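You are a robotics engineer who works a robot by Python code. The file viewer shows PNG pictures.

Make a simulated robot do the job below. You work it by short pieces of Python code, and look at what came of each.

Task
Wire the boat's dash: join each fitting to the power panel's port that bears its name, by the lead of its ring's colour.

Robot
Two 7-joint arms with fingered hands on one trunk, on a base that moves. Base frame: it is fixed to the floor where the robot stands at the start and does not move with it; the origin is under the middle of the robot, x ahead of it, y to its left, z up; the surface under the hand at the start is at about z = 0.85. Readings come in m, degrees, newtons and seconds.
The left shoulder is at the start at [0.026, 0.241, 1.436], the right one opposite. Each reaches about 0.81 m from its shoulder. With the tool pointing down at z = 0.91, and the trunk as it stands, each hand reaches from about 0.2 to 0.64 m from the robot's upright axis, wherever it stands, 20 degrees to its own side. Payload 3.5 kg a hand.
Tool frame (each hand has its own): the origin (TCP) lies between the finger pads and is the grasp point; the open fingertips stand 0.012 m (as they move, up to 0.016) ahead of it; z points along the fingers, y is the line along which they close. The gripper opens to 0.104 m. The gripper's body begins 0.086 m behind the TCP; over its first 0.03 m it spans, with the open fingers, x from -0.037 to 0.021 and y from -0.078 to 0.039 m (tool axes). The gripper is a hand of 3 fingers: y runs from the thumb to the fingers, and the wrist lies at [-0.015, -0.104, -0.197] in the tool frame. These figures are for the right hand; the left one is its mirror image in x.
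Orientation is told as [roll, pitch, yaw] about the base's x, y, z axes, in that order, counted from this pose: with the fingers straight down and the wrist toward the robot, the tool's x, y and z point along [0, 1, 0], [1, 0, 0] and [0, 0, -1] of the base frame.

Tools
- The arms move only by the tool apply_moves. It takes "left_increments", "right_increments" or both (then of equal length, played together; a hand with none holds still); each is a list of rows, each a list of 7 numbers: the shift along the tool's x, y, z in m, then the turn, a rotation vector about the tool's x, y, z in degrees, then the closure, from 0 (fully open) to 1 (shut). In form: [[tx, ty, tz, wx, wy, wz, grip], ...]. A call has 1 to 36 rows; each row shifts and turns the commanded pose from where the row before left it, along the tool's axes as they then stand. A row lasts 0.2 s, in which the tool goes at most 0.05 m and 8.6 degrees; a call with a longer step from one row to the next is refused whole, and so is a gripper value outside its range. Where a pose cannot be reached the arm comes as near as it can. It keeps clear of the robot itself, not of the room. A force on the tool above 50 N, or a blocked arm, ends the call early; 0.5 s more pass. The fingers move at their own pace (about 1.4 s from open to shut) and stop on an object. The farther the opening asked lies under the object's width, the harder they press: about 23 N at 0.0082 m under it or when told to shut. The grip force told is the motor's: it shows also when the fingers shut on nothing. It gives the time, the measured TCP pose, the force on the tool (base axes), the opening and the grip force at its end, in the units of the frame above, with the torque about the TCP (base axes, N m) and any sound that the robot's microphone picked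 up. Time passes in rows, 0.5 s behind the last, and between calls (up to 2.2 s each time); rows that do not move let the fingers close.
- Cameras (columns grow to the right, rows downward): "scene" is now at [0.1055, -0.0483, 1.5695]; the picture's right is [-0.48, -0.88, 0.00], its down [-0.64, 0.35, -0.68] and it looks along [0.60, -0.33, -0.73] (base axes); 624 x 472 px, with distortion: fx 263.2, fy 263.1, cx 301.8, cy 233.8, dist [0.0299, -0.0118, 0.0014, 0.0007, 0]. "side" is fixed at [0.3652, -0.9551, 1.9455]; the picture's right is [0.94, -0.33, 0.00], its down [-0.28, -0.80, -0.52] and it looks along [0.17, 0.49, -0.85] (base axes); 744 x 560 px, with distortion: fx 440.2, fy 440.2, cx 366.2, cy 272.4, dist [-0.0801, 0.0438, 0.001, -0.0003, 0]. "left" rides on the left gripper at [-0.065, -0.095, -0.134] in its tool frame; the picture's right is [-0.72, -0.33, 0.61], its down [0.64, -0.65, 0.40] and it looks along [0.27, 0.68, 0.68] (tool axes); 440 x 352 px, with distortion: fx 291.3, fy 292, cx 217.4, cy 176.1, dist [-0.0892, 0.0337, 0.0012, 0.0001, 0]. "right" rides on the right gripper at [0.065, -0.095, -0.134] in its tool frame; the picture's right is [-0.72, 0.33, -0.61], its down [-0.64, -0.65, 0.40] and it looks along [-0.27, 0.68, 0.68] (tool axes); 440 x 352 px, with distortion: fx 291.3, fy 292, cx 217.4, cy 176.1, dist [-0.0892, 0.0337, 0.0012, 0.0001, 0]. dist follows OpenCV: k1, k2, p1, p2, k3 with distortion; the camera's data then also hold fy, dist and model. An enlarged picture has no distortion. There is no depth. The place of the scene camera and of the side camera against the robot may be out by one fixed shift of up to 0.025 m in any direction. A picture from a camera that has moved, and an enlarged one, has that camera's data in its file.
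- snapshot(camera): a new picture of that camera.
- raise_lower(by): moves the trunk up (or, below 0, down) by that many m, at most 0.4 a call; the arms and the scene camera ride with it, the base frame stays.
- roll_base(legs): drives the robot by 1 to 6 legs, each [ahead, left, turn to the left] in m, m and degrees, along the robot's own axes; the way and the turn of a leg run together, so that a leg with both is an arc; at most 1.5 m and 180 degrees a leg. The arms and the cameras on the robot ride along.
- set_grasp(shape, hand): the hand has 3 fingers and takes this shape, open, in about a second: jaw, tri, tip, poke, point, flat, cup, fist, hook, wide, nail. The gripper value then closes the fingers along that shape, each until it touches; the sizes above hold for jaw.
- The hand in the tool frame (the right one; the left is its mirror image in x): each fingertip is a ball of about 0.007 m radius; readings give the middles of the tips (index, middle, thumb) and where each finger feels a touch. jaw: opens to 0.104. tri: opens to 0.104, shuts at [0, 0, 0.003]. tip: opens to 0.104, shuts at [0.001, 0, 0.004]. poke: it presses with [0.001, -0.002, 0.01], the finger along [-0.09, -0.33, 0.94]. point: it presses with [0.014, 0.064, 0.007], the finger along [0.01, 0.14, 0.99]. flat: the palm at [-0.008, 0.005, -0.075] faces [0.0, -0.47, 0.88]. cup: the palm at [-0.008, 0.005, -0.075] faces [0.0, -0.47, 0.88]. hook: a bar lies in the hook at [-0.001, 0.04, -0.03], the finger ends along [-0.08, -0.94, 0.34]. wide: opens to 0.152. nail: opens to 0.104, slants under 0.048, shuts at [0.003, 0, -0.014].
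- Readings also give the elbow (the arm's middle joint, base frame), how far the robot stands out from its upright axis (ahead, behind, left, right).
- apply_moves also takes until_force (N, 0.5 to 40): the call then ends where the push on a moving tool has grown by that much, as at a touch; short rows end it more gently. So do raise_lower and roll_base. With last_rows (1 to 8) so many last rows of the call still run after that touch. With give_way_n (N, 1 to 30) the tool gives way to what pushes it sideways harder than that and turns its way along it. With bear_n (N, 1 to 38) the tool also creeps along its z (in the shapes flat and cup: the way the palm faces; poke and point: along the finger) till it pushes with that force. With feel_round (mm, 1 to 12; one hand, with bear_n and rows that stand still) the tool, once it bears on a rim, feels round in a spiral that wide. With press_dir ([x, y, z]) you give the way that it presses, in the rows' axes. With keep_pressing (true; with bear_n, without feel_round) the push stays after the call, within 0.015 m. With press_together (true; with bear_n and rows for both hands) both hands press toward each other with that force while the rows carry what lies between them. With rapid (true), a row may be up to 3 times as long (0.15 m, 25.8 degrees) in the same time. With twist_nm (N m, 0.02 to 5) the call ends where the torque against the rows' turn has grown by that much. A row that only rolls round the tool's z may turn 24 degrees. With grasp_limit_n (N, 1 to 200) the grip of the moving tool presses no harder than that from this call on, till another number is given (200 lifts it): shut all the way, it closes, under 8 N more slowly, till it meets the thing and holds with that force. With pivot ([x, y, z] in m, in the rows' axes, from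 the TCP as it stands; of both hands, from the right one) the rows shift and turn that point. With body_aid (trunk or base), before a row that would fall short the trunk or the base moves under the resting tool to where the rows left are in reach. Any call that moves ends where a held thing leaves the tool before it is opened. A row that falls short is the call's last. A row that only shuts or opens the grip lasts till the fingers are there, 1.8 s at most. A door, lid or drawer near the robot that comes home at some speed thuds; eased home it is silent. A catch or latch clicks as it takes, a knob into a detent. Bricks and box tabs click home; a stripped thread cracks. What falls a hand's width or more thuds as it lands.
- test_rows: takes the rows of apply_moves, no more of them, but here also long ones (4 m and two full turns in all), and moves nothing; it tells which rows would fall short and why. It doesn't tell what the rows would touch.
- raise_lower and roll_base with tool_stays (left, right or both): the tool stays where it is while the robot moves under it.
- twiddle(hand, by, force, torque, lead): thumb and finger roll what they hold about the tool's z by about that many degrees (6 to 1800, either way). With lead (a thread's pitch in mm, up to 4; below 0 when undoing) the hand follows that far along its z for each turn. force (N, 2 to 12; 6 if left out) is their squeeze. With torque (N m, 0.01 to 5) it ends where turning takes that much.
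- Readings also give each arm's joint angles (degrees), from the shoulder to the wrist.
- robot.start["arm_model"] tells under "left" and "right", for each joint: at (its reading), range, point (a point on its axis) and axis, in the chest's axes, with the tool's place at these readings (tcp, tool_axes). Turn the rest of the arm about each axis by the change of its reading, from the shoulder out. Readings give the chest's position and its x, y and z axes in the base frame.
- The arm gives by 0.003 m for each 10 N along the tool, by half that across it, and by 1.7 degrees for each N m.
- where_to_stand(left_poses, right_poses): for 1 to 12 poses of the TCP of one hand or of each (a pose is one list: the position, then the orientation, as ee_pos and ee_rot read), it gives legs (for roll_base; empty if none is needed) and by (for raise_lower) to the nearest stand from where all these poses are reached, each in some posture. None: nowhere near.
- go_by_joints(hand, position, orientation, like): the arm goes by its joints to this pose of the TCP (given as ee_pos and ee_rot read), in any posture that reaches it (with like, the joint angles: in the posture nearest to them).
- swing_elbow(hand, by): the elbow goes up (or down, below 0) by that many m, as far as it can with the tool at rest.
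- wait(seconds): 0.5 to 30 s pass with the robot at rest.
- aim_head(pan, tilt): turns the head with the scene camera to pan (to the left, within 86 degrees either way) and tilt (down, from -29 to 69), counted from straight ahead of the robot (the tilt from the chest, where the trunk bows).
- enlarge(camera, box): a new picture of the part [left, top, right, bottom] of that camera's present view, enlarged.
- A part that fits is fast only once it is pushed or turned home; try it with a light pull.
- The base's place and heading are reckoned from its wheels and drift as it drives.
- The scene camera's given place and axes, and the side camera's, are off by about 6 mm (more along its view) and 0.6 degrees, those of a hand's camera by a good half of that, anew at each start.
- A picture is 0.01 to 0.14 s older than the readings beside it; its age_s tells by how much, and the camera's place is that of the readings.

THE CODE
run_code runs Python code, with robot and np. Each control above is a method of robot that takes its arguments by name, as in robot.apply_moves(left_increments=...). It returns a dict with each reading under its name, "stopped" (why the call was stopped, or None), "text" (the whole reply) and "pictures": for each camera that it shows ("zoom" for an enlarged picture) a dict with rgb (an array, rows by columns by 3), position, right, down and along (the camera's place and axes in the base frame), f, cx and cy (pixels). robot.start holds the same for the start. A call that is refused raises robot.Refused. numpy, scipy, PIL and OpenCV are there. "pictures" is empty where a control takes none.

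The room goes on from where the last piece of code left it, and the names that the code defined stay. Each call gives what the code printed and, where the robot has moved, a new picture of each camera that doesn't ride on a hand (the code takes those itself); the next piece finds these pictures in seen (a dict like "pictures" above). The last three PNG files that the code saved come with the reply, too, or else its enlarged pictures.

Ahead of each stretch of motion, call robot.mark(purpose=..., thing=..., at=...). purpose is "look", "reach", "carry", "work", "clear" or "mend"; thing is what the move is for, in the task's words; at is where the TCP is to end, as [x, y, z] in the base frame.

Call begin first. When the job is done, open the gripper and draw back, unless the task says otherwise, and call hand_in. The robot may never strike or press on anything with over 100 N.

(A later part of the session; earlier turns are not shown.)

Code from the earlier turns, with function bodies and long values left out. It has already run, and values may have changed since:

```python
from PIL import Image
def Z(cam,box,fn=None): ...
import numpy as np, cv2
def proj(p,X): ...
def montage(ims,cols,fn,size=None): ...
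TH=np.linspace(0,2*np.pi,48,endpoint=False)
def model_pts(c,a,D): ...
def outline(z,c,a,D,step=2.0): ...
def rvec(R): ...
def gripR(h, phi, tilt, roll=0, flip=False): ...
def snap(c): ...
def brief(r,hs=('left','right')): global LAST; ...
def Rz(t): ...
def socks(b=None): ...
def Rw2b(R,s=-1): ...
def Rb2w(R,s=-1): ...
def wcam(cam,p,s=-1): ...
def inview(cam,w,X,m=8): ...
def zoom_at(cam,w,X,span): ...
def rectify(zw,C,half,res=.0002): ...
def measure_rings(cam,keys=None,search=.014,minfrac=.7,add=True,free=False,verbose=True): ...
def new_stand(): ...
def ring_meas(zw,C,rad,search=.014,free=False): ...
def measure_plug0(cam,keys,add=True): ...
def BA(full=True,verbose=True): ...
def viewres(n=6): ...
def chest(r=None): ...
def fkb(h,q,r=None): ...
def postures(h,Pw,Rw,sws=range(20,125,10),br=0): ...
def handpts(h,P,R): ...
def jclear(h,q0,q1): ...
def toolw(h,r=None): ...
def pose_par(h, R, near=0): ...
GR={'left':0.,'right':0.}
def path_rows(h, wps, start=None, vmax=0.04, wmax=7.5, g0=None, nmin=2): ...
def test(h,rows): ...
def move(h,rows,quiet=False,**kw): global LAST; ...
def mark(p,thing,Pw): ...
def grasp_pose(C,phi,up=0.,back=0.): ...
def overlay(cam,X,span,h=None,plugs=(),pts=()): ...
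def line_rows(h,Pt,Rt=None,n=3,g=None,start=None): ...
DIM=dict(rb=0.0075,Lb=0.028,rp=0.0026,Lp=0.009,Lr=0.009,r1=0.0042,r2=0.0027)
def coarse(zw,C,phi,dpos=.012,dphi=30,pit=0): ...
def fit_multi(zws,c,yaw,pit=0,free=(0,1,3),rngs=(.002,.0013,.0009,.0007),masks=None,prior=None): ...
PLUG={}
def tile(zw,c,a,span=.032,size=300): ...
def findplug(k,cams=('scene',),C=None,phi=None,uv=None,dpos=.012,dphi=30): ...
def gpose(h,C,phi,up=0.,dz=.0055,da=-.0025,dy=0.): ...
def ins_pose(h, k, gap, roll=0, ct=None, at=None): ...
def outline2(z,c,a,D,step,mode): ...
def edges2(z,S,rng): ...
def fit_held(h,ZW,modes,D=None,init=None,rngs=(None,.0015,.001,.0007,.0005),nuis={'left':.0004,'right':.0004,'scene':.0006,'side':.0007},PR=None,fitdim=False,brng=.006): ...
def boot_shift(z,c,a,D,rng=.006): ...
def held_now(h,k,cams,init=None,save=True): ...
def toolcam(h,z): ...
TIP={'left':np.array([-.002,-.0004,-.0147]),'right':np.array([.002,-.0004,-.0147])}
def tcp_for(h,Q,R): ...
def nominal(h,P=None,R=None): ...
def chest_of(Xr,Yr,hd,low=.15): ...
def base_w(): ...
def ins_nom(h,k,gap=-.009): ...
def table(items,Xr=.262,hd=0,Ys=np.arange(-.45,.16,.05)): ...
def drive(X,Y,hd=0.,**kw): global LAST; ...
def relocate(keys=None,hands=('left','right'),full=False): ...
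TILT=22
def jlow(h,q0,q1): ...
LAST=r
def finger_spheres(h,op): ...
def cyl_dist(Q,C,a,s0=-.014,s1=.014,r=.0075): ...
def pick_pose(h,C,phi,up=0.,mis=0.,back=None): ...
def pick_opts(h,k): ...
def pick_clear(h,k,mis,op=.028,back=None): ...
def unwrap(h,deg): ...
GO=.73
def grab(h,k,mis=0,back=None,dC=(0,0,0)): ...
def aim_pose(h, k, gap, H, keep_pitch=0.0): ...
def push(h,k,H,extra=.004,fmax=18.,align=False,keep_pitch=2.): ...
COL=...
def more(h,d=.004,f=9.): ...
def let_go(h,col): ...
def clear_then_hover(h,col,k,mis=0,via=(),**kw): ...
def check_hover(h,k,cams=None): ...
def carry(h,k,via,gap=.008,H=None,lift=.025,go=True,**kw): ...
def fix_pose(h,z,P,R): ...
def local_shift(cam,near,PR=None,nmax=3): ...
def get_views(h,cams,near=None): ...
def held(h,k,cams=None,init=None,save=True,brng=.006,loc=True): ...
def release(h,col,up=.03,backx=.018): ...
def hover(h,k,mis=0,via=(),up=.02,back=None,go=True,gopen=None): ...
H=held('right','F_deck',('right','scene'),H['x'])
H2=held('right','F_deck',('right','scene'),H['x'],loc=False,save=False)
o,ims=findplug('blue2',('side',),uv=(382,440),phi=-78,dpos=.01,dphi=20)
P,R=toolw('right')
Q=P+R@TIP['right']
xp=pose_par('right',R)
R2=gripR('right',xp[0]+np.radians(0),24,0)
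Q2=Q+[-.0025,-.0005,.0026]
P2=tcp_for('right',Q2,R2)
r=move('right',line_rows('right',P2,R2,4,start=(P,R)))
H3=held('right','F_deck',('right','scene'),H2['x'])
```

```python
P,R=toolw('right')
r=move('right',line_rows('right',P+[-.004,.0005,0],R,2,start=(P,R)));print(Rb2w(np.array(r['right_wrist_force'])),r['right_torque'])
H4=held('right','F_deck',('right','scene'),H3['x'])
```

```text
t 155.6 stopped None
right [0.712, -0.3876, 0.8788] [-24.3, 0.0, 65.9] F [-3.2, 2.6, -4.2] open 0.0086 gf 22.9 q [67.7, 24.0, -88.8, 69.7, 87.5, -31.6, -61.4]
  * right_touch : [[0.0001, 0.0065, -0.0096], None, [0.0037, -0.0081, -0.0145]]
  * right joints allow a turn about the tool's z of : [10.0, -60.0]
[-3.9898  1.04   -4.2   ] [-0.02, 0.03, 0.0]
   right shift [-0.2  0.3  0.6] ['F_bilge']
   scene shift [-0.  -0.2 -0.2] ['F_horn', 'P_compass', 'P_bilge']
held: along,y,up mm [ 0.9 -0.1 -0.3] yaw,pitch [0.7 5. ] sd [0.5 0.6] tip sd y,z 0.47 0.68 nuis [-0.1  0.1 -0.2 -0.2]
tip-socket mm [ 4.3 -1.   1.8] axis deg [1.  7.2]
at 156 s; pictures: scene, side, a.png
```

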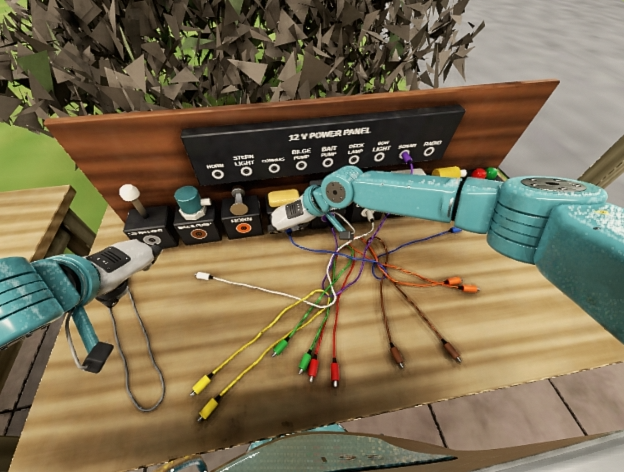

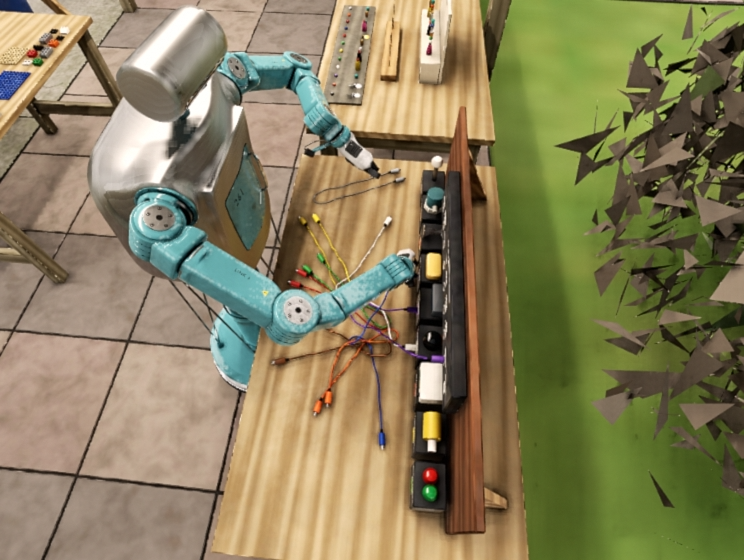

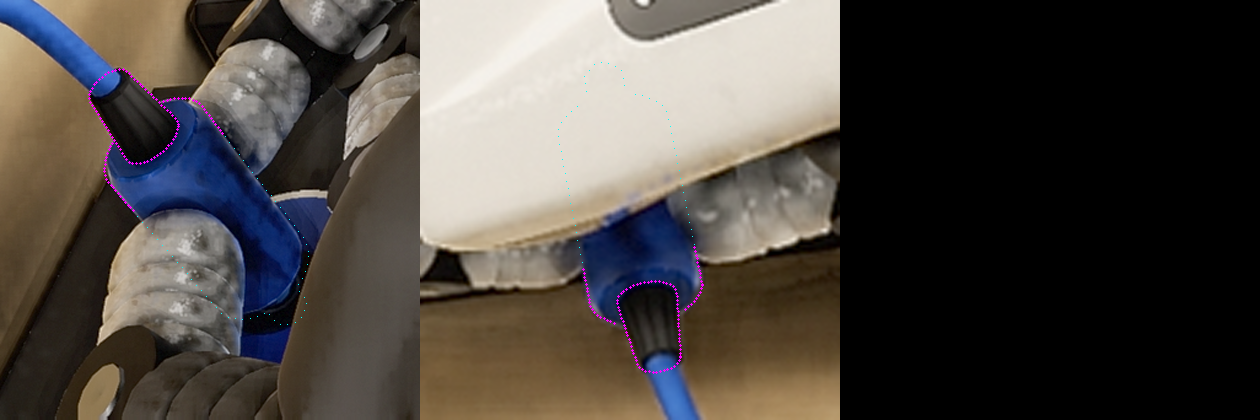

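```python
P,R=H4['PR'];S=socks()['F_deck']
z=zoom_at('right',wcam('right',snap('right')),H4['c']+[.006,0,0],.04);zw=wcam('right',fix_pose('right',z,P,R))
def big(zw,models,k=2.6,gam=.55):
    im=cv2.resize((255*(zw['rgb']/255.)**gam).astype(np.uint8),None,fx=k,fy=k,interpolation=cv2.INTER_CUBIC)
    for c,a,col in models:
        for s in outline(zw,c,a,DIM,5): cv2.circle(im,(int((s[4]+.5)*k),int((s[5]+.5)*k)),1,col,-1)
    return im
cl=S+[-.023+.004,0,0]
im=big(zw,[(H4['c'],H4['a'],(255,0,255)),(cl,np.array([1.,0,0]),(0,255,0))])
for rr in (.0063,.01815):
    for t in TH:
        uv=(proj(zw,S+[0,rr*np.cos(t),rr*np.sin(t)])+.5)*2.6;cv2.circle(im,(int(uv[0]),int(uv[1])),1,(255,255,0),-1)
Image.fromarray(im).save('a.png')
w=wcam('scene',snap('scene'));zs_=wcam('scene',zoom_at('scene',w,H4['c'],.04));im=big(zs_,[(H4['c'],H4['a'],(255,0,255)),(cl,np.array([1.,0,0]),(0,255,0))],4)
Image.fromarray(im[550:1350,800:1700]).save('b.png')
```

```text
at 156 s; pictures: a.png, b.png
```

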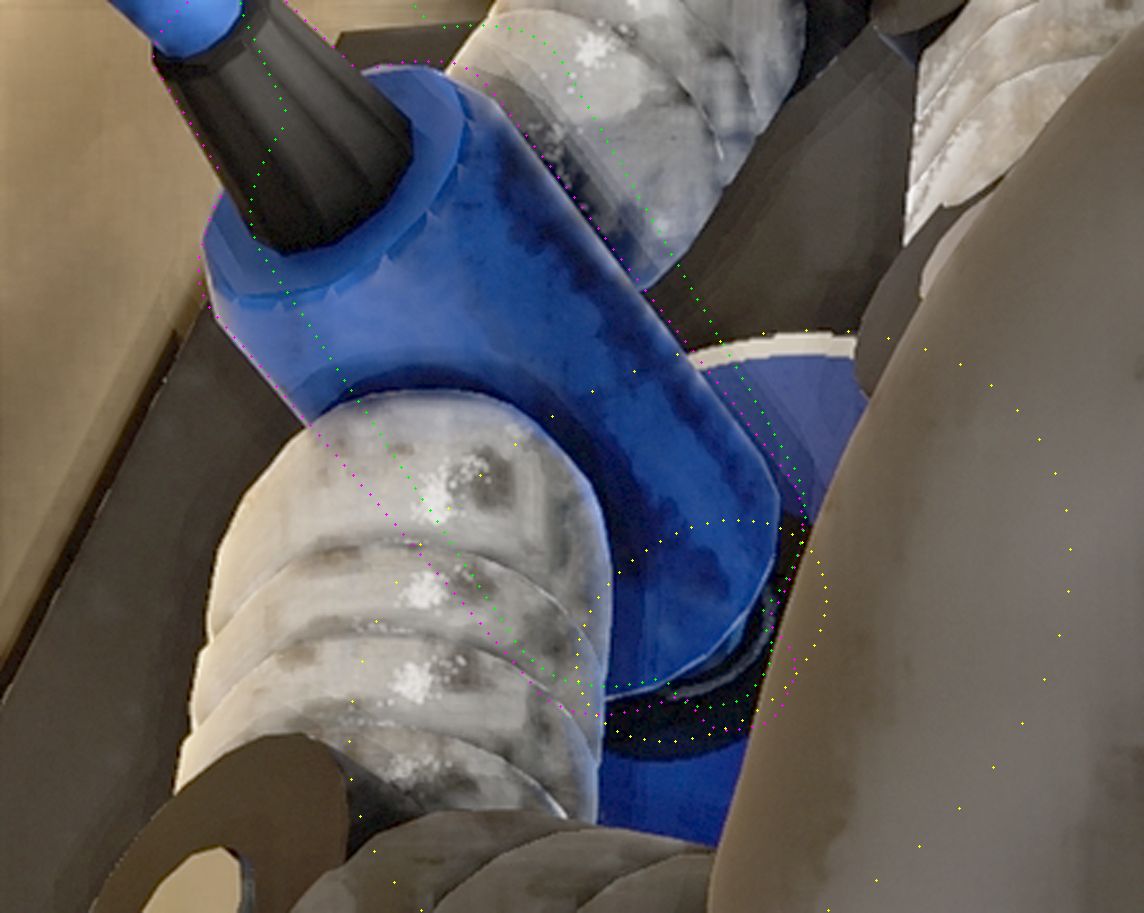

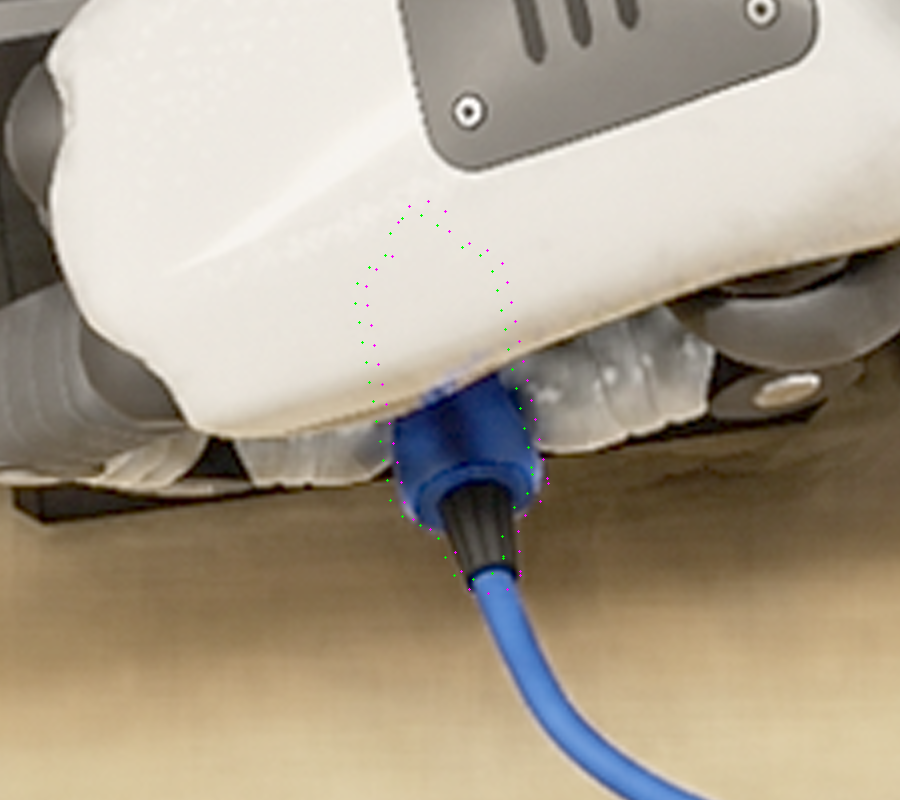

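```python
P,R=toolw('right');Q=P+R@TIP['right'];xp=pose_par('right',R)
R2=gripR('right',xp[0],xp[1]-3.5,xp[2]);P2=tcp_for('right',Q+[-.0003,.0005,.0018],R2)
r=move('right',line_rows('right',P2,R2,3,start=(P,R)));print(Rb2w(np.array(r['right_wrist_force'])),r['right_torque'])
H5=held('right','F_deck',('right','scene'),H4['x'])
```

```text
t 156.8 stopped None
right [0.7112, -0.388, 0.8812] [-20.6, 0.0, 65.8] F [-3.9, 1.1, -3.0] open 0.0083 gf 23.4 q [68.0, 22.7, -87.3, 66.8, 91.8, -35.7, -64.1]
  * right_touch : [[0.001, 0.0061, -0.0099], None, [0.002, -0.0087, -0.0139]]
  * right joints allow a turn about the tool's z of : [10.0, -50.0]
[-4.0052 -0.6152 -3.    ] [0.01, 0.01, -0.03]
   right shift [0.3 0.  0.4] ['F_bilge']
   scene shift [-0.  -0.3 -0.1] ['F_horn', 'P_compass', 'P_bilge']
held: along,y,up mm [ 1.  -0.3 -0.2] yaw,pitch [1.8 2.6] sd [0.5 0.7] tip sd y,z 0.47 0.71 nuis [-0.   0.1  0.  -0. ]
tip-socket mm [ 4.2 -0.6  2. ] axis deg [2.1 1.2]
at 157 s; pictures: scene, side, a.png
```

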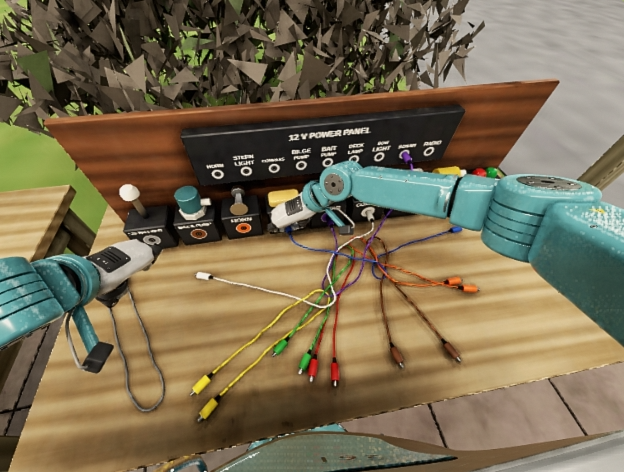

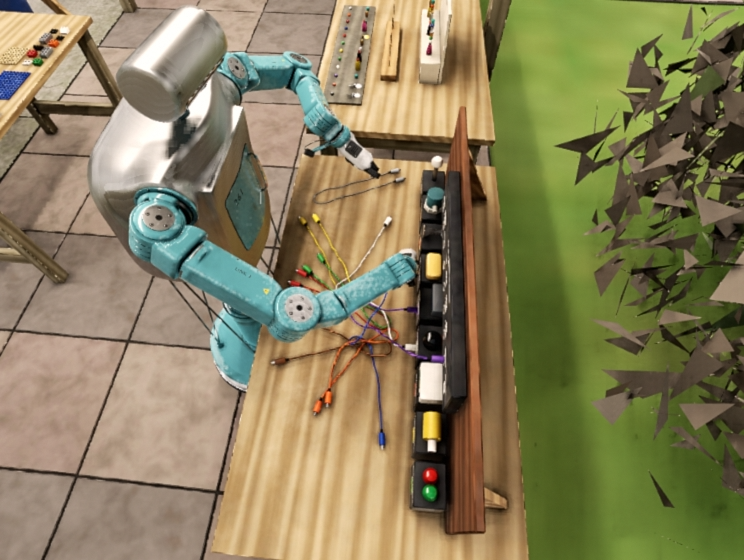

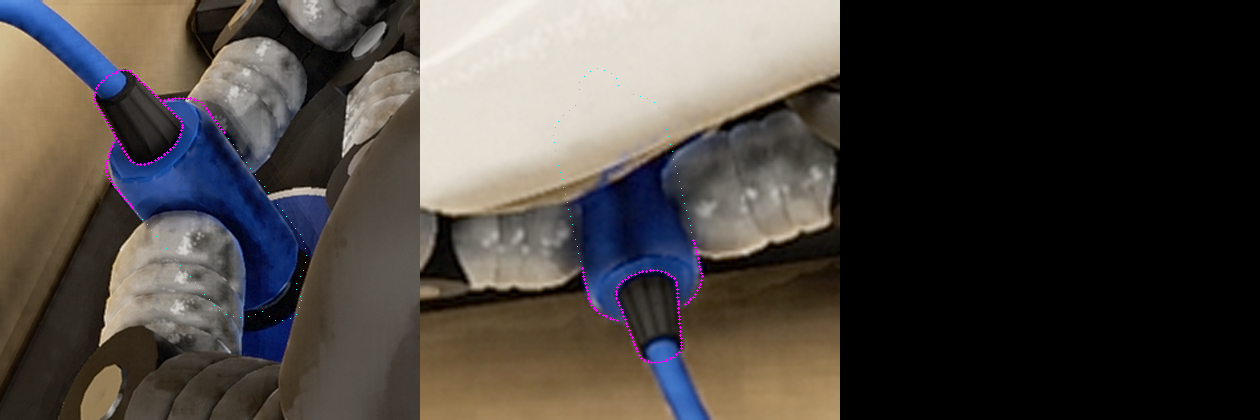

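```python
P,R=toolw('right');Pm=P+[.001,0,-.001]
mark('work','blue lead',P+[.006,0,0])
r=move('right',line_rows('right',Pm,R,1,start=(P,R))+line_rows('right',Pm+[.009,-.0008,0],R,6,start=(Pm,R)),until_force=13.);print(Rb2w(np.array(r['right_wrist_force'])),r.get('heard'))
H6=held('right','F_deck',('right','scene'),H5['x'])
```

```text
t 158.4 stopped None
right [0.7173, -0.3891, 0.8799] [-20.5, 0.0, 66.2] F [-12.7, 5.4, -2.5] open 0.0086 gf 23.0 q [67.7, 21.2, -86.1, 63.7, 93.6, -36.8, -67.2]
  * right_touch : [[0.0007, 0.0048, -0.0109], [-0.0192, 0.0244, -0.0287], [0.0029, -0.0089, -0.013]]
  * right joints allow a turn about the tool's z of : [10.0, -40.0]
  * heard : snap
[-13.796   -0.3488  -2.5   ] snap
   right shift [-0.3  0.1 -0. ] ['F_bilge']
   scene shift [ 0.  -0.3 -0.1] ['F_horn', 'P_compass', 'P_bilge']
held: along,y,up mm [ 0.5 -0.2 -0.5] yaw,pitch [0.3 4.6] sd [0.5 0.6] tip sd y,z 0.46 0.68 nuis [-0.1  0.   0.  -0.1]
tip-socket mm [ 9.2 -0.4  1.4] axis deg [0.8 3.2]
at 158 s; pictures: scene, side, a.png
```

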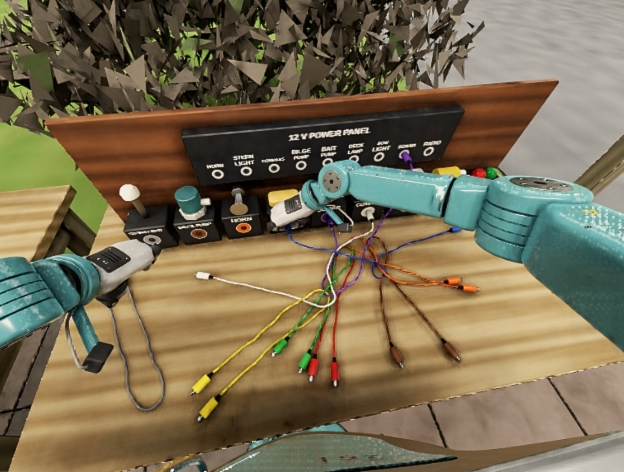

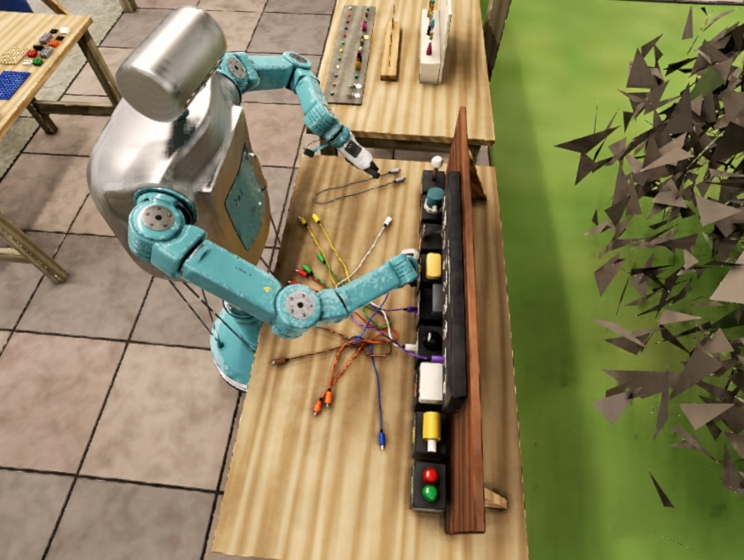

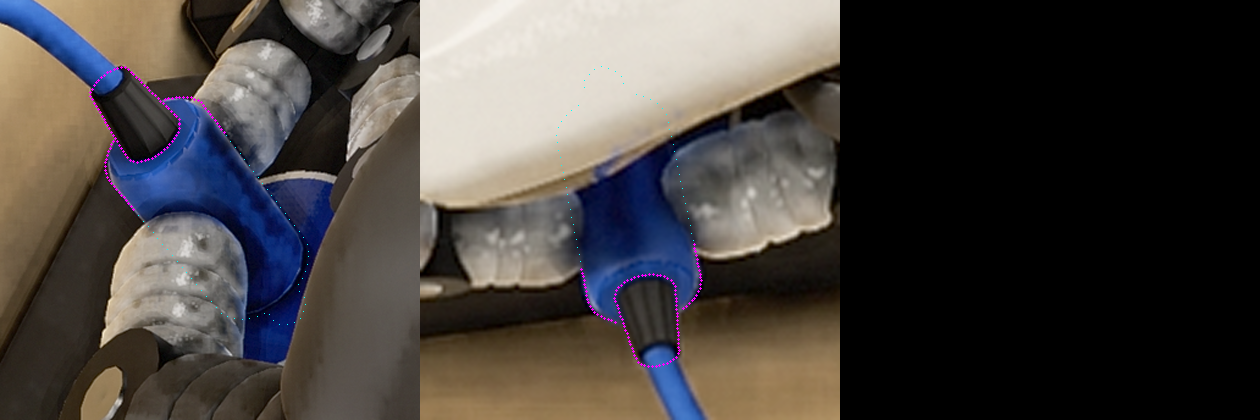

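```python
def parts(D):
    h=.014;hf=D.get('hf',.0136);ca=D.get('ca',.0014);cr=D.get('cr',.0012)
    return [ [(-h,D['rb']-cr),(-h+ca,D['rb']),(hf-ca,D['rb']),(hf,D['rb']-cr)],
             [(hf,D['rp']),(.023-.0015,D['rp']),(.023,D['rp']-.0013)],
             [(-h,D['r1']),(-h-D['Lr'],D['r2'])] ]
def occl_spheres(h):
    s=1 if h=='left' else -1;x0=TIP[h][0];o=[]
    for t in np.linspace(0,1,6): o.append([x0,-.0125-.0235*t,-.0152-.008*t,.0082+.002*t])
    return np.array(o)
def outline2(z,c,a,D,step,mode):
    Mp=model_pts(c,a,D);U=[proj(z,m) for m in Mp]
    Hs=[cv2.convexHull(u.astype(np.float32),returnPoints=False)[:,0] for u in U];S=[]
    behind=(c-z['position'])@a/np.linalg.norm(c-z['position'])>.1
    for pi,(u,h) in enumerate(zip(U,Hs)):
        cen=u[h].mean(0);acc=0;sv=(Mp[pi]-c)@a
        for i,j in zip(h,np.roll(h,-1)):
            d=u[j]-u[i];L=np.linalg.norm(d)
            if L<1e-6: continue
            n=np.array([d[1],-d[0]])/L
            if n@(u[i]-cen)<0:n=-n
            while acc<L:
                t=acc/L;p=u[i]+t*d;acc+=step;s=sv[i]*(1-t)+sv[j]*t;ok=True
                if 'mask' in z:
                    m=z['mask'];ok=pi!=1 and 0<=p[0]<m.shape[1]-1 and 0<=p[1]<m.shape[0]-1 and m[int(p[1]),int(p[0])]>0
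                else:
                    if 'rear' not in mode and s<.006: ok=False
                    if 'front' not in mode and s>-.0075: ok=False
                    if -.0075<s<.006: ok=False
                if pi==2 and s<-.0215: ok=False
                for pj in range(3):
                    if ok and pj!=pi and not(pi==2 and behind) and cv2.pointPolygonTest(U[pj][Hs[pj]].astype(np.float32),(float(p[0]),float(p[1])),True)>-2: ok=False
                if ok:S.append((pi,i,j,t,p[0],p[1],n[0],n[1]))
            acc-=L
    return np.array(S)
def hand_mask(h,zw,P,R):
    m=np.ones(zw['rgb'].shape[:2],np.uint8)
    for s in occl_spheres(h):
        Q=P+R@s[:3];uv=proj(zw,Q);cv2.circle(m,(int(uv[0]),int(uv[1])),int(s[3]*zw['f']/np.linalg.norm(Q-zw['position'])),0,-1)
    sg=1 if h=='right' else -1
    poly=THENAR.copy();poly[:,0]*=sg
    cv2.fillPoly(m,[np.round(poly*zw['f']+[zw['cx'],zw['cy']]+THOFF[h]*zw['f']).astype(np.int32)],0);return m
z=zoom_at('right',wcam('right',snap('right')),H6['c']+[.003,0,0],.06);P,R=H6['PR'];zw=wcam('right',fix_pose('right',z,P,R))
im=cv2.resize((255*(zw['rgb']/255.)**.55).astype(np.uint8),None,fx=2.5,fy=2.5,interpolation=cv2.INTER_CUBIC)
for x_ in np.arange(-.1,.31,.05):
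    for y_ in np.arange(-.1,.41,.05):
        u,v=(x_*z['f']+z['cx'])*2.5,(y_*z['f']+z['cy'])*2.5;cv2.circle(im,(int(u),int(v)),2,(0,255,255),-1);cv2.putText(im,'%.2f,%.2f'%(x_,y_),(int(u)+3,int(v)),0,.4,(0,255,0),1)
Image.fromarray(im).save('a.png')
```

```text
at 158 s; pictures: a.png
```

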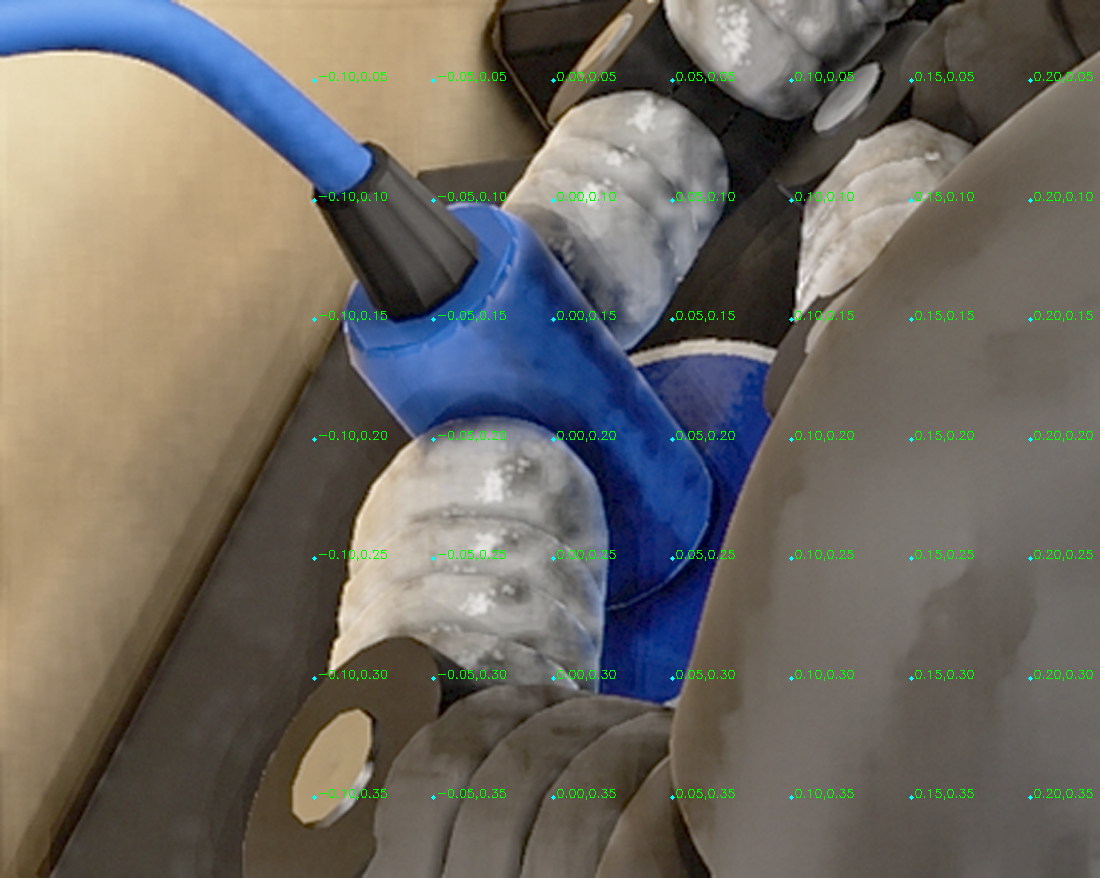

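```python
THENAR=np.array([(0.2,0.02),(0.11,0.12),(0.076,0.185),(0.054,0.255),(0.04,0.297),(-0.06,0.285),(-0.06,0.5),(0.5,0.5),(0.5,0.02)])
def npinch(h):
    q=toolcam(h,dict(f=1.,cx=0,cy=0));return proj(q,TIP[h]+[0,-.02,-.025])
THOFF={'right':np.zeros(2),'left':npinch('left')-npinch('right')*[-1,1]};print(THOFF)
def get_views(h,cams,near=None):
    P,R=toolw(h)
    if near is not None: P=P+local_shift(h,near,(P,R))
    Cg,a=nominal(h,P,R);ZW={}
    for c in cams:
        w=wcam(c,snap(c))
        if inview(c,w,Cg) is None: continue
        z=zoom_at(c,w,Cg+a*(.002 if c!='side' else .012),.055)
        ZW[c]=wcam(c,fix_pose(h,z,P,R) if c==h else z)
        if c==h: ZW[c]['mask']=hand_mask(h,ZW[c],P,R)
        if c=='scene' and near is not None: ZW[c]['position']=ZW[c]['position']+local_shift(c,near)
    return ZW,(P,R)
H7=held('right','F_deck',('right','scene'),H6['x'])
```

```text
{'right': array([0., 0.]), 'left': array([-0.0423, -0.0453])}
   right shift [-0.3  0.1 -0. ] ['F_bilge']
   scene shift [ 0.  -0.3 -0.1] ['F_horn', 'P_compass', 'P_bilge']
held: along,y,up mm [ 0.1 -0.2 -0.6] yaw,pitch [1.  3.1] sd [0.4 0.5] tip sd y,z 0.43 0.51 nuis [-0.1  0.1 -0.1 -0.1]
tip-socket mm [ 8.9 -0.1  0.7] axis deg [1.6 1.7]
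at 158 s; pictures: a.png
```

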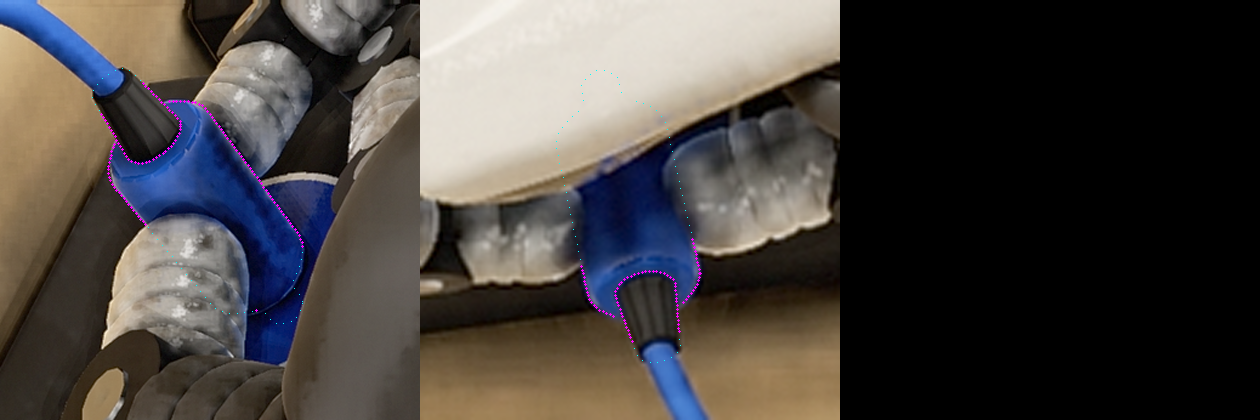

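```python
TILT=25;BACK=.0075
o,ims=findplug('blue2',('scene',),dpos=.008,dphi=12)
r=clear_then_hover('right','blue','blue2',3,via=[[.68,-.17,.97,-15,TILT,0,GO],[.68,-.40,.97,-60,TILT,0,GO]])
dC=check_hover('right','blue2',('right','side'))
```

```text
blue2 scene [ 0.7584 -0.4967  0.8574] -81.9 score 0.78 err 0.4
19 rows: every row is in reach
t 164.2 stopped None
right [0.479, -0.7548, 0.8643] [-24.7, 0.3, -13.5] F [-0.1, 0.0, -0.7] open 0.0273 gf 0.1 q [55.1, 66.7, -83.4, 87.4, 24.5, -36.7, 39.9]
  * right joints allow a turn about the tool's z of : [140.0, -20.0]
err [-1.7  0.2 -1. ]
blue2 right [ 0.7571 -0.5002  0.8574] -83.7 score 0.64 err 0.16
blue2 side [ 0.7581 -0.4988  0.8574] -83.3 score 0.88 err 0.18
hand cam - planned [-1.3 -3.4  0. ] -1.8
at 164 s; pictures: scene, side, a.png
```

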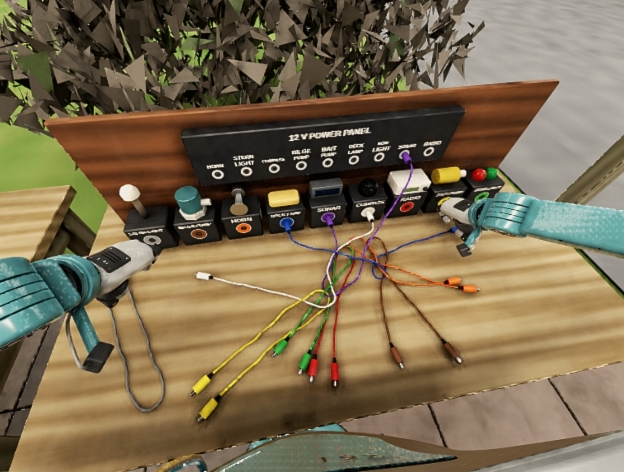

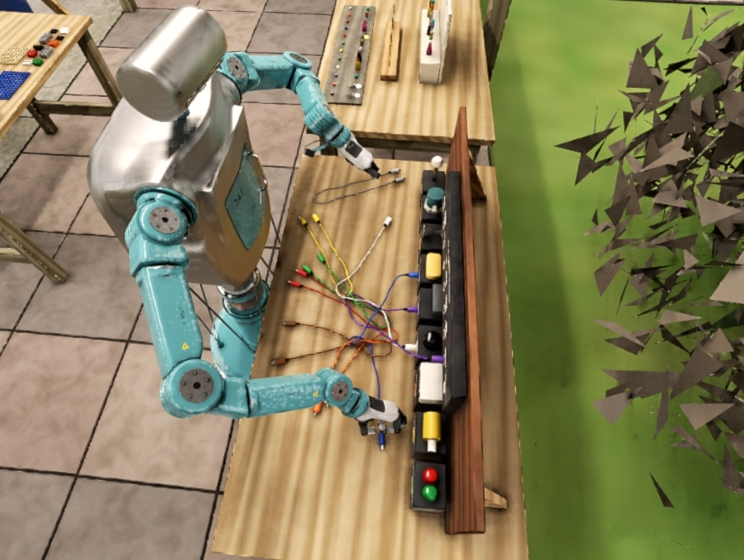

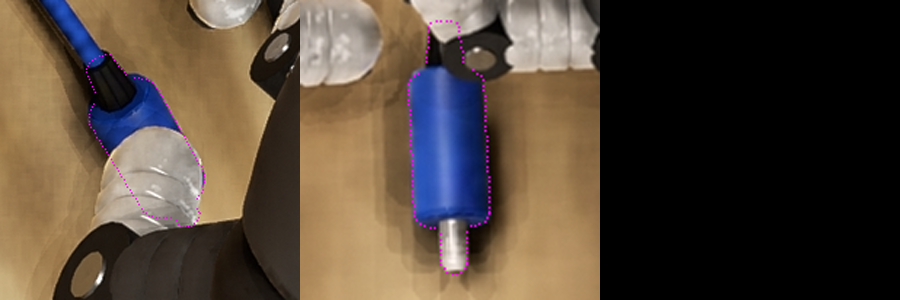

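```python
r=grab('right','blue2',3,dC=(-.0005,-.0022,0))
H0=held('right',None,save=False)
if r is not None and r['right_opening']>.005:
    r=carry('right','P_deck',[[.72,-.43,.96,-50,TILT,0,1],[.74,-.29,1.015,-15,TILT,0,1]],H=H0,vmax=.035)
    if r: H=held('right','P_deck',('right','scene'),H0['x'],save=False);montage(H['ims']+H0['ims'],4,'a.png')
```

```text
touch [[0.0061, 0.0169, -0.0062], None, None] dz 1.2 err [1.5 0.3] True
t 168.1 stopped None
right [0.4786, -0.7662, 0.8469] [-25.0, -0.1, -13.6] F [0.0, -1.0, 2.1] open 0.0098 gf 12.8 q [53.0, 64.8, -82.9, 82.3, 22.5, -32.9, 40.8]
  * right_touch : [[0.004, 0.0075, -0.0119], None, [0.0027, -0.0082, -0.0141]]
  * right joints allow a turn about the tool's z of : [130.0, -10.0]
held: along,y,up mm [ 5.7 -0.  -0.9] yaw,pitch [-1.9  1.6] sd [0.6 0.6] tip sd y,z 0.49 0.51 nuis [0.  0.2]
15 rows: every row is in reach
t 171.8 stopped None
right [0.6702, -0.5536, 1.0092] [-21.0, -0.1, 65.6] F [0.3, -0.7, 0.2] open 0.0078 gf 10.0 q [78.1, 42.8, -79.2, 70.2, 109.1, -54.7, -81.0]
  * right_touch : [[0.0019, 0.0064, -0.0121], None, [0.0029, -0.0086, -0.0123]]
  * right joints allow a turn about the tool's z of : [30.0, -100.0]
   right shift [0.8 0.1 1.1] ['F_compass', 'F_sonar', 'P_compass']
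   scene shift [-0.3 -0.2 -0. ] ['P_bait', 'P_sonar', 'P_bilge']
held: along,y,up mm [ 6.1 -0.1 -1.2] yaw,pitch [-0.4 10. ] sd [0.4 0.5] tip sd y,z 0.36 0.46 nuis [-0.   0.3 -0.5  0.1]
tip-socket mm [-8.4  0.7 -0.8] axis deg [-0.4  5.9]
at 172 s; pictures: scene, side, a.png
```

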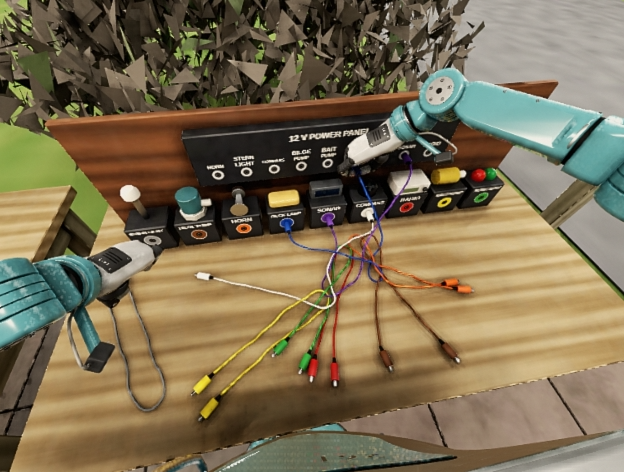

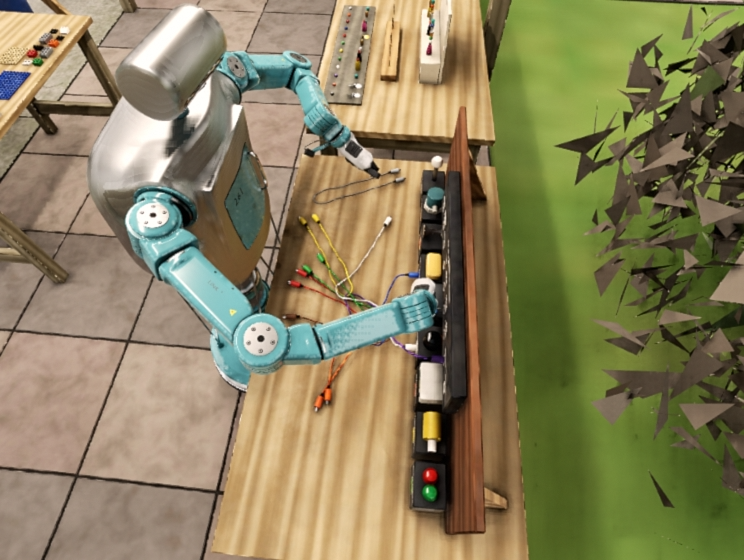

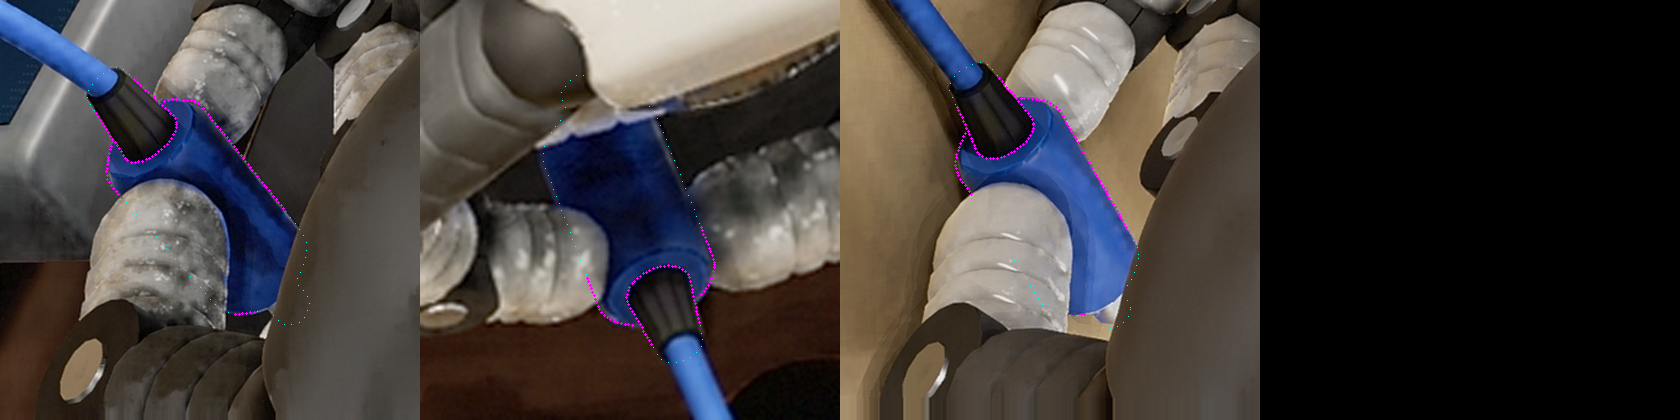

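```python
def push(h,k,H,extra=.0065,fmax=17.,keep_pitch=1.):
    P,R=H['PR'];sg=1 if h=='left' else -1
    P1,R1=aim_pose(h,k,.002,H,keep_pitch);n=int(np.clip(np.ceil(max(np.linalg.norm(P1-P)/.003,np.degrees(np.linalg.norm(rvec(R.T@R1)))/3)),2,6))
    rows=line_rows(h,P1,R1,n,start=(P,R))
    P2=P1+[.0035,0,0];P3=P2+[.0075+extra,sg*.0012,.0010]
    rows+=line_rows(h,P2,R1,2,start=(P1,R1))+line_rows(h,P3,R1,6,start=(P2,R1))
    mark('work',COL[k[2:]]+' lead',P2+[.0075,0,0])
    r=move(h,rows,until_force=fmax);print('F',np.round(Rb2w(np.array(r[h+'_wrist_force'])),1),'heard',r.get('heard'));return r
r=push('right','P_deck',H)
H2=held('right','P_deck',('right','scene'),H['x'],loc=False)
z=Z('scene',[240,200,500,400],'b.png')
```

```text
t 174.7 stopped None
right [0.6877, -0.5621, 1.0129] [-15.9, 0.3, 66.2] F [-10.4, 4.9, -2.0] open 0.0075 gf 23.0 q [80.2, 34.5, -77.9, 54.1, 112.1, -64.0, -86.1]
  * right_touch : [[0.0033, 0.0063, -0.0112], None, [0.0043, -0.0091, -0.0128]]
  * right joints allow a turn about the tool's z of : [40.0, -20.0]
  * heard : snap
F [-11.5   0.1  -2. ] heard snap
held: along,y,up mm [ 4.7 -0.  -1.3] yaw,pitch [-2.7 11.8] sd [0.4 0.5] tip sd y,z 0.36 0.44 nuis [-0.2  0.2 -0.5 -0.2]
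tip-socket mm [ 9.4 -1.2  1. ] axis deg [-2.   2.6]
at 175 s; pictures: scene, side, a.png, b.png
```

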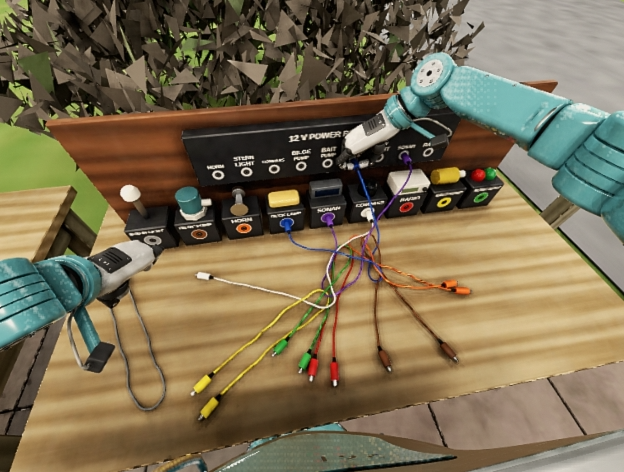

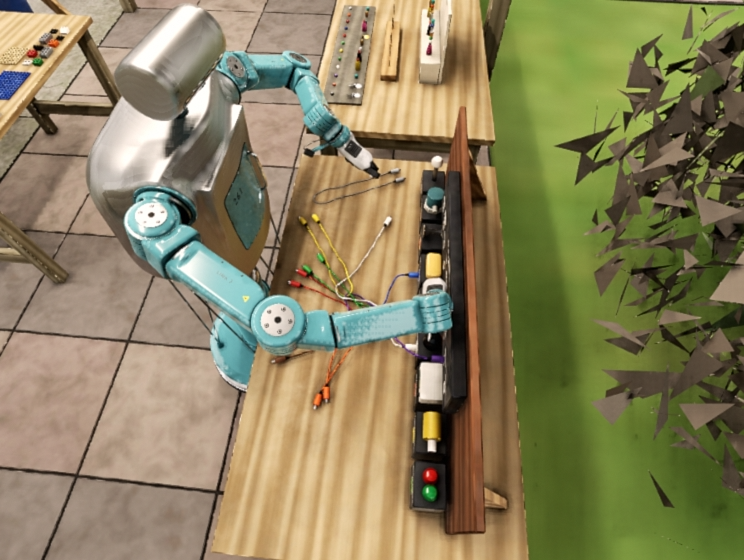

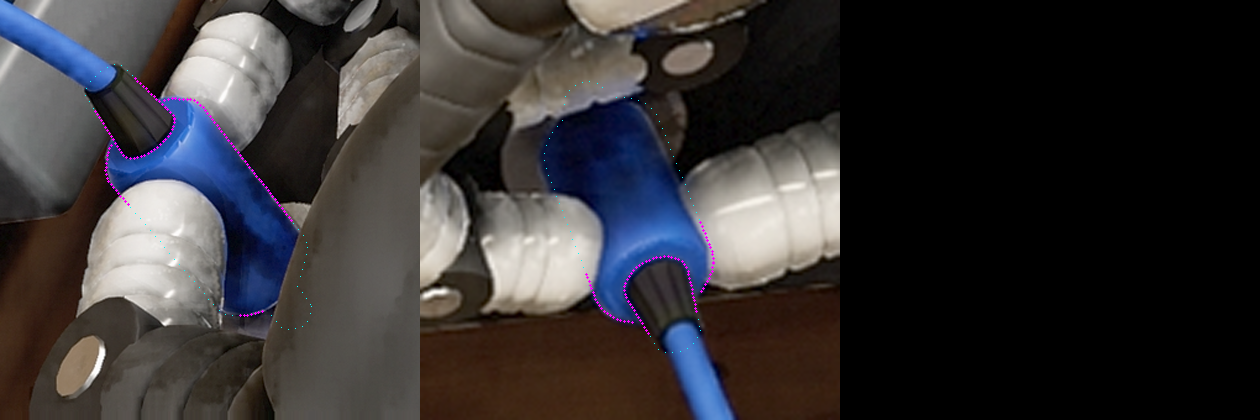

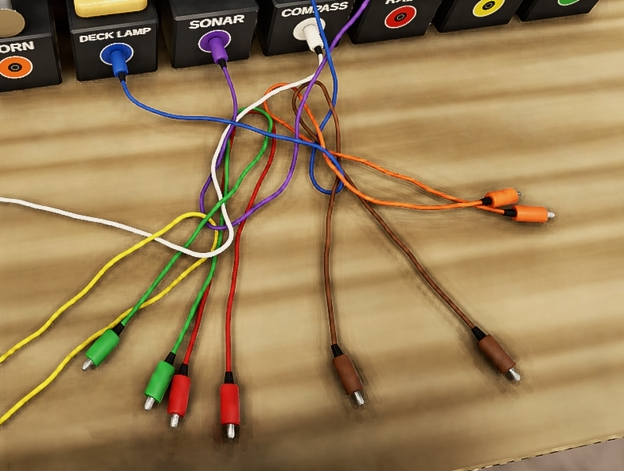

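```python
ims=[]
for k,uv,phi in (('white1',(203,276),70),('orange2',(450,284),-95),('orange1',(464,290),-108),('brown1',(385,359),-170),('brown2',(448,352),-165)):
    o,im=findplug(k,('scene',),uv=uv,phi=phi,dpos=.008,dphi=24);ims+=im
montage(ims,5,'a.png')
pick_opts('left','white1');pick_opts('right','orange2');pick_opts('right','orange1');pick_opts('right','brown1');pick_opts('right','brown2')
z=Z('side',[255,385,355,425],'b.png')
```

```text
white1 scene [0.7301 0.1526 0.8574] 68.4 score 0.99 err 0.15
orange2 scene [ 0.6137 -0.4018  0.8574] -87.2 score 0.95 err 0.18
orange1 scene [ 0.5935 -0.4199  0.8574] -102.9 score 0.99 err 0.17
brown1 scene [ 0.4884 -0.197   0.8574] -172.8 score 0.98 err 0.13
brown2 scene [ 0.482  -0.3243  0.8574] -159.9 score 1.0 err 0.16
white1 mis -20 clear (57.8, 'wall') margin 42
white1 mis -10 clear (50.9, 'wall') margin 42
white1 mis 0 clear (45.3, 'wall') margin 43
white1 mis 10 clear (41.0, 'wall') margin 36
white1 mis 20 clear (38.3, 'wall') margin 32
orange2 mis -20 clear (8.9, 'orange1') margin 27
orange2 mis -10 clear (6.0, 'orange1') margin 25
orange2 mis 0 clear (2.3, 'orange1') margin 25
orange2 mis 10 clear (-2.1, 'orange1') margin 25
orange2 mis 20 clear (-6.5, 'orange1') margin 26
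orange1 mis -20 clear (-3.3, 'orange2') margin 28
orange1 mis -10 clear (-5.3, 'orange2') margin 26
orange1 mis 0 clear (-7.6, 'orange2') margin 24
orange1 mis 10 clear (-11.2, 'orange2') margin 23
orange1 mis 20 clear (-13.0, 'orange2') margin 23
brown1 mis -20 clear (39.8, 'red2') margin -5
brown1 mis -10 clear (36.6, 'red2') margin -1
brown1 mis 0 clear (35.7, 'red2') margin 2
brown1 mis 10 clear (37.5, 'red2') margin 4
brown1 mis 20 clear (41.2, 'red2') margin 9
brown2 mis -20 clear (64.4, 'brown1') margin 10
brown2 mis -10 clear (63.5, 'brown1') margin 12
brown2 mis 0 clear (64.3, 'brown1') margin 14
brown2 mis 10 clear (67.0, 'brown1') margin 12
brown2 mis 20 clear (68.5, 'orange1') margin 10
at 175 s; pictures: a.png, b.png
```

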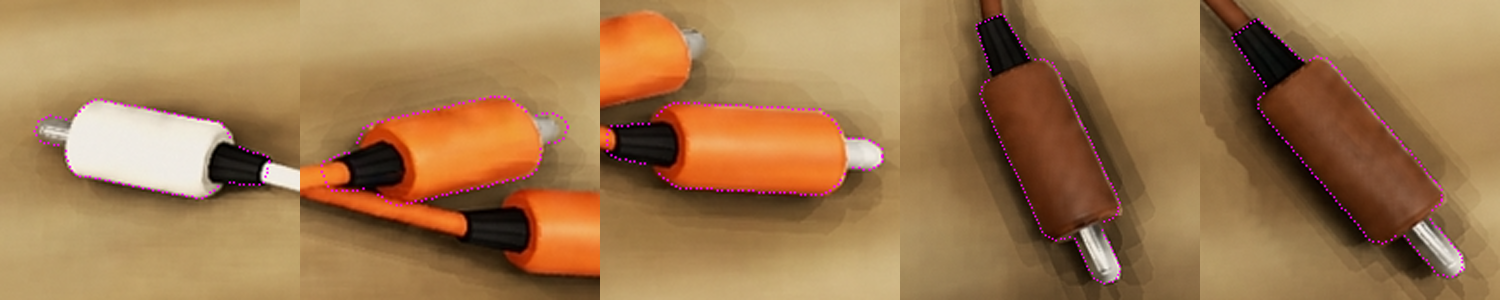

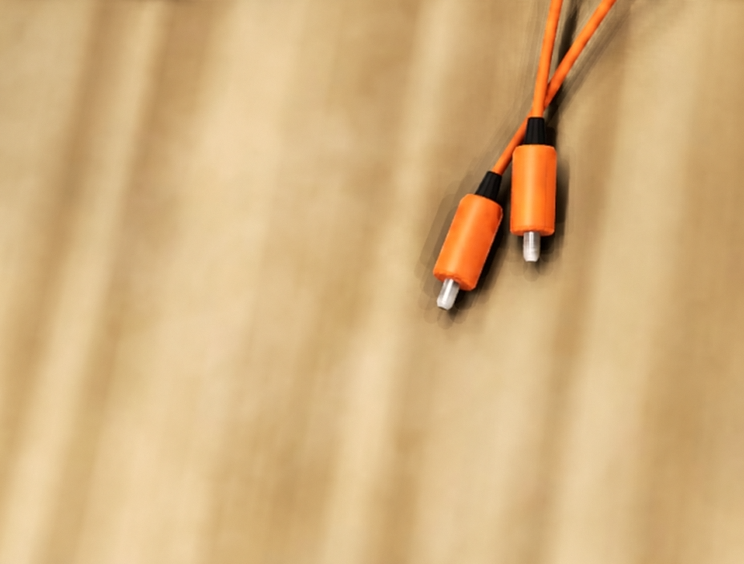

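```python
def hover_rows(h,k,mis=0,via=(),up=.02,back=None,gopen=None):
    C,ph=PLUG[k];phd=unwrap(h,np.degrees(ph)+mis);g=gopen or GO
    G1,_=pick_pose(h,C,ph,up,mis,back);G2,_=pick_pose(h,C,ph,up+.045,mis,back)
    return path_rows(h,[list(v) for v in via]+[[*G2,phd,TILT,0,g],[*G1,phd,TILT,0,g]])
def move2(lrows,rrows,**kw):
    global LAST
    n=max(len(lrows),len(rrows));pad=lambda R_:R_+[[0,0,0,0,0,0,R_[-1][6]]]*(n-len(R_))
    L,R_=pad(lrows),pad(rrows);t=robot.test_rows(left_increments=L,right_increments=R_)['text'];print(n,[l for l in t.split('\n') if 'fingertips' not in l])
    if 'fall short' in t: return None
    r=robot.apply_moves(left_increments=L,right_increments=R_,**kw);GR['left']=L[-1][6];GR['right']=R_[-1][6];LAST=r;brief(r);return r
pre,v0=release('right','blue');mark('clear','blue lead',v0[:3]);move('right',pre,quiet=True)
rr=hover_rows('right','orange1',0,via=[v0,[.73,-.33,1.03,-40,TILT,0,GO]],back=-.010,up=.03,gopen=.76)
lr=hover_rows('left','white1',0)
mark('reach','white lead',pick_pose('left',*PLUG['white1'])[0])
r=move2([[0,0,0,0,0,0,GR['left']]]*4+lr,rr)
dC=check_hover('left','white1',('left','side'))
```

```text
19 ['every row is in reach']
t 181.4 stopped None
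left [0.7159, -0.1657, 0.8667] [25.1, 0.0, -46.3] F [0.3, -0.4, -0.2] open 0.028 gf 0.0 q [38.4, 29.4, -66.1, 104.5, 1.0, -78.7, 36.5]
right [0.3588, -0.629, 0.8733] [-25.1, 0.1, -37.6] F [-0.4, 0.0, -0.3] open 0.0259 gf 0.0 q [54.5, 74.4, -98.2, 125.1, 7.7, -78.4, 82.6]
  * left joints allow a turn about the tool's z of : [160.0, -110.0]
  * right joints allow a turn about the tool's z of : [50.0, -250.0]
white1 left [0.7286 0.1509 0.8574] 67.0 score 0.63 err 0.15
white1 side [0.7303 0.1529 0.8574] 67.4 score 0.42 err 0.31
hand cam - planned [-1.5 -1.7  0. ] -1.4
at 181 s; pictures: scene, side, a.png
```

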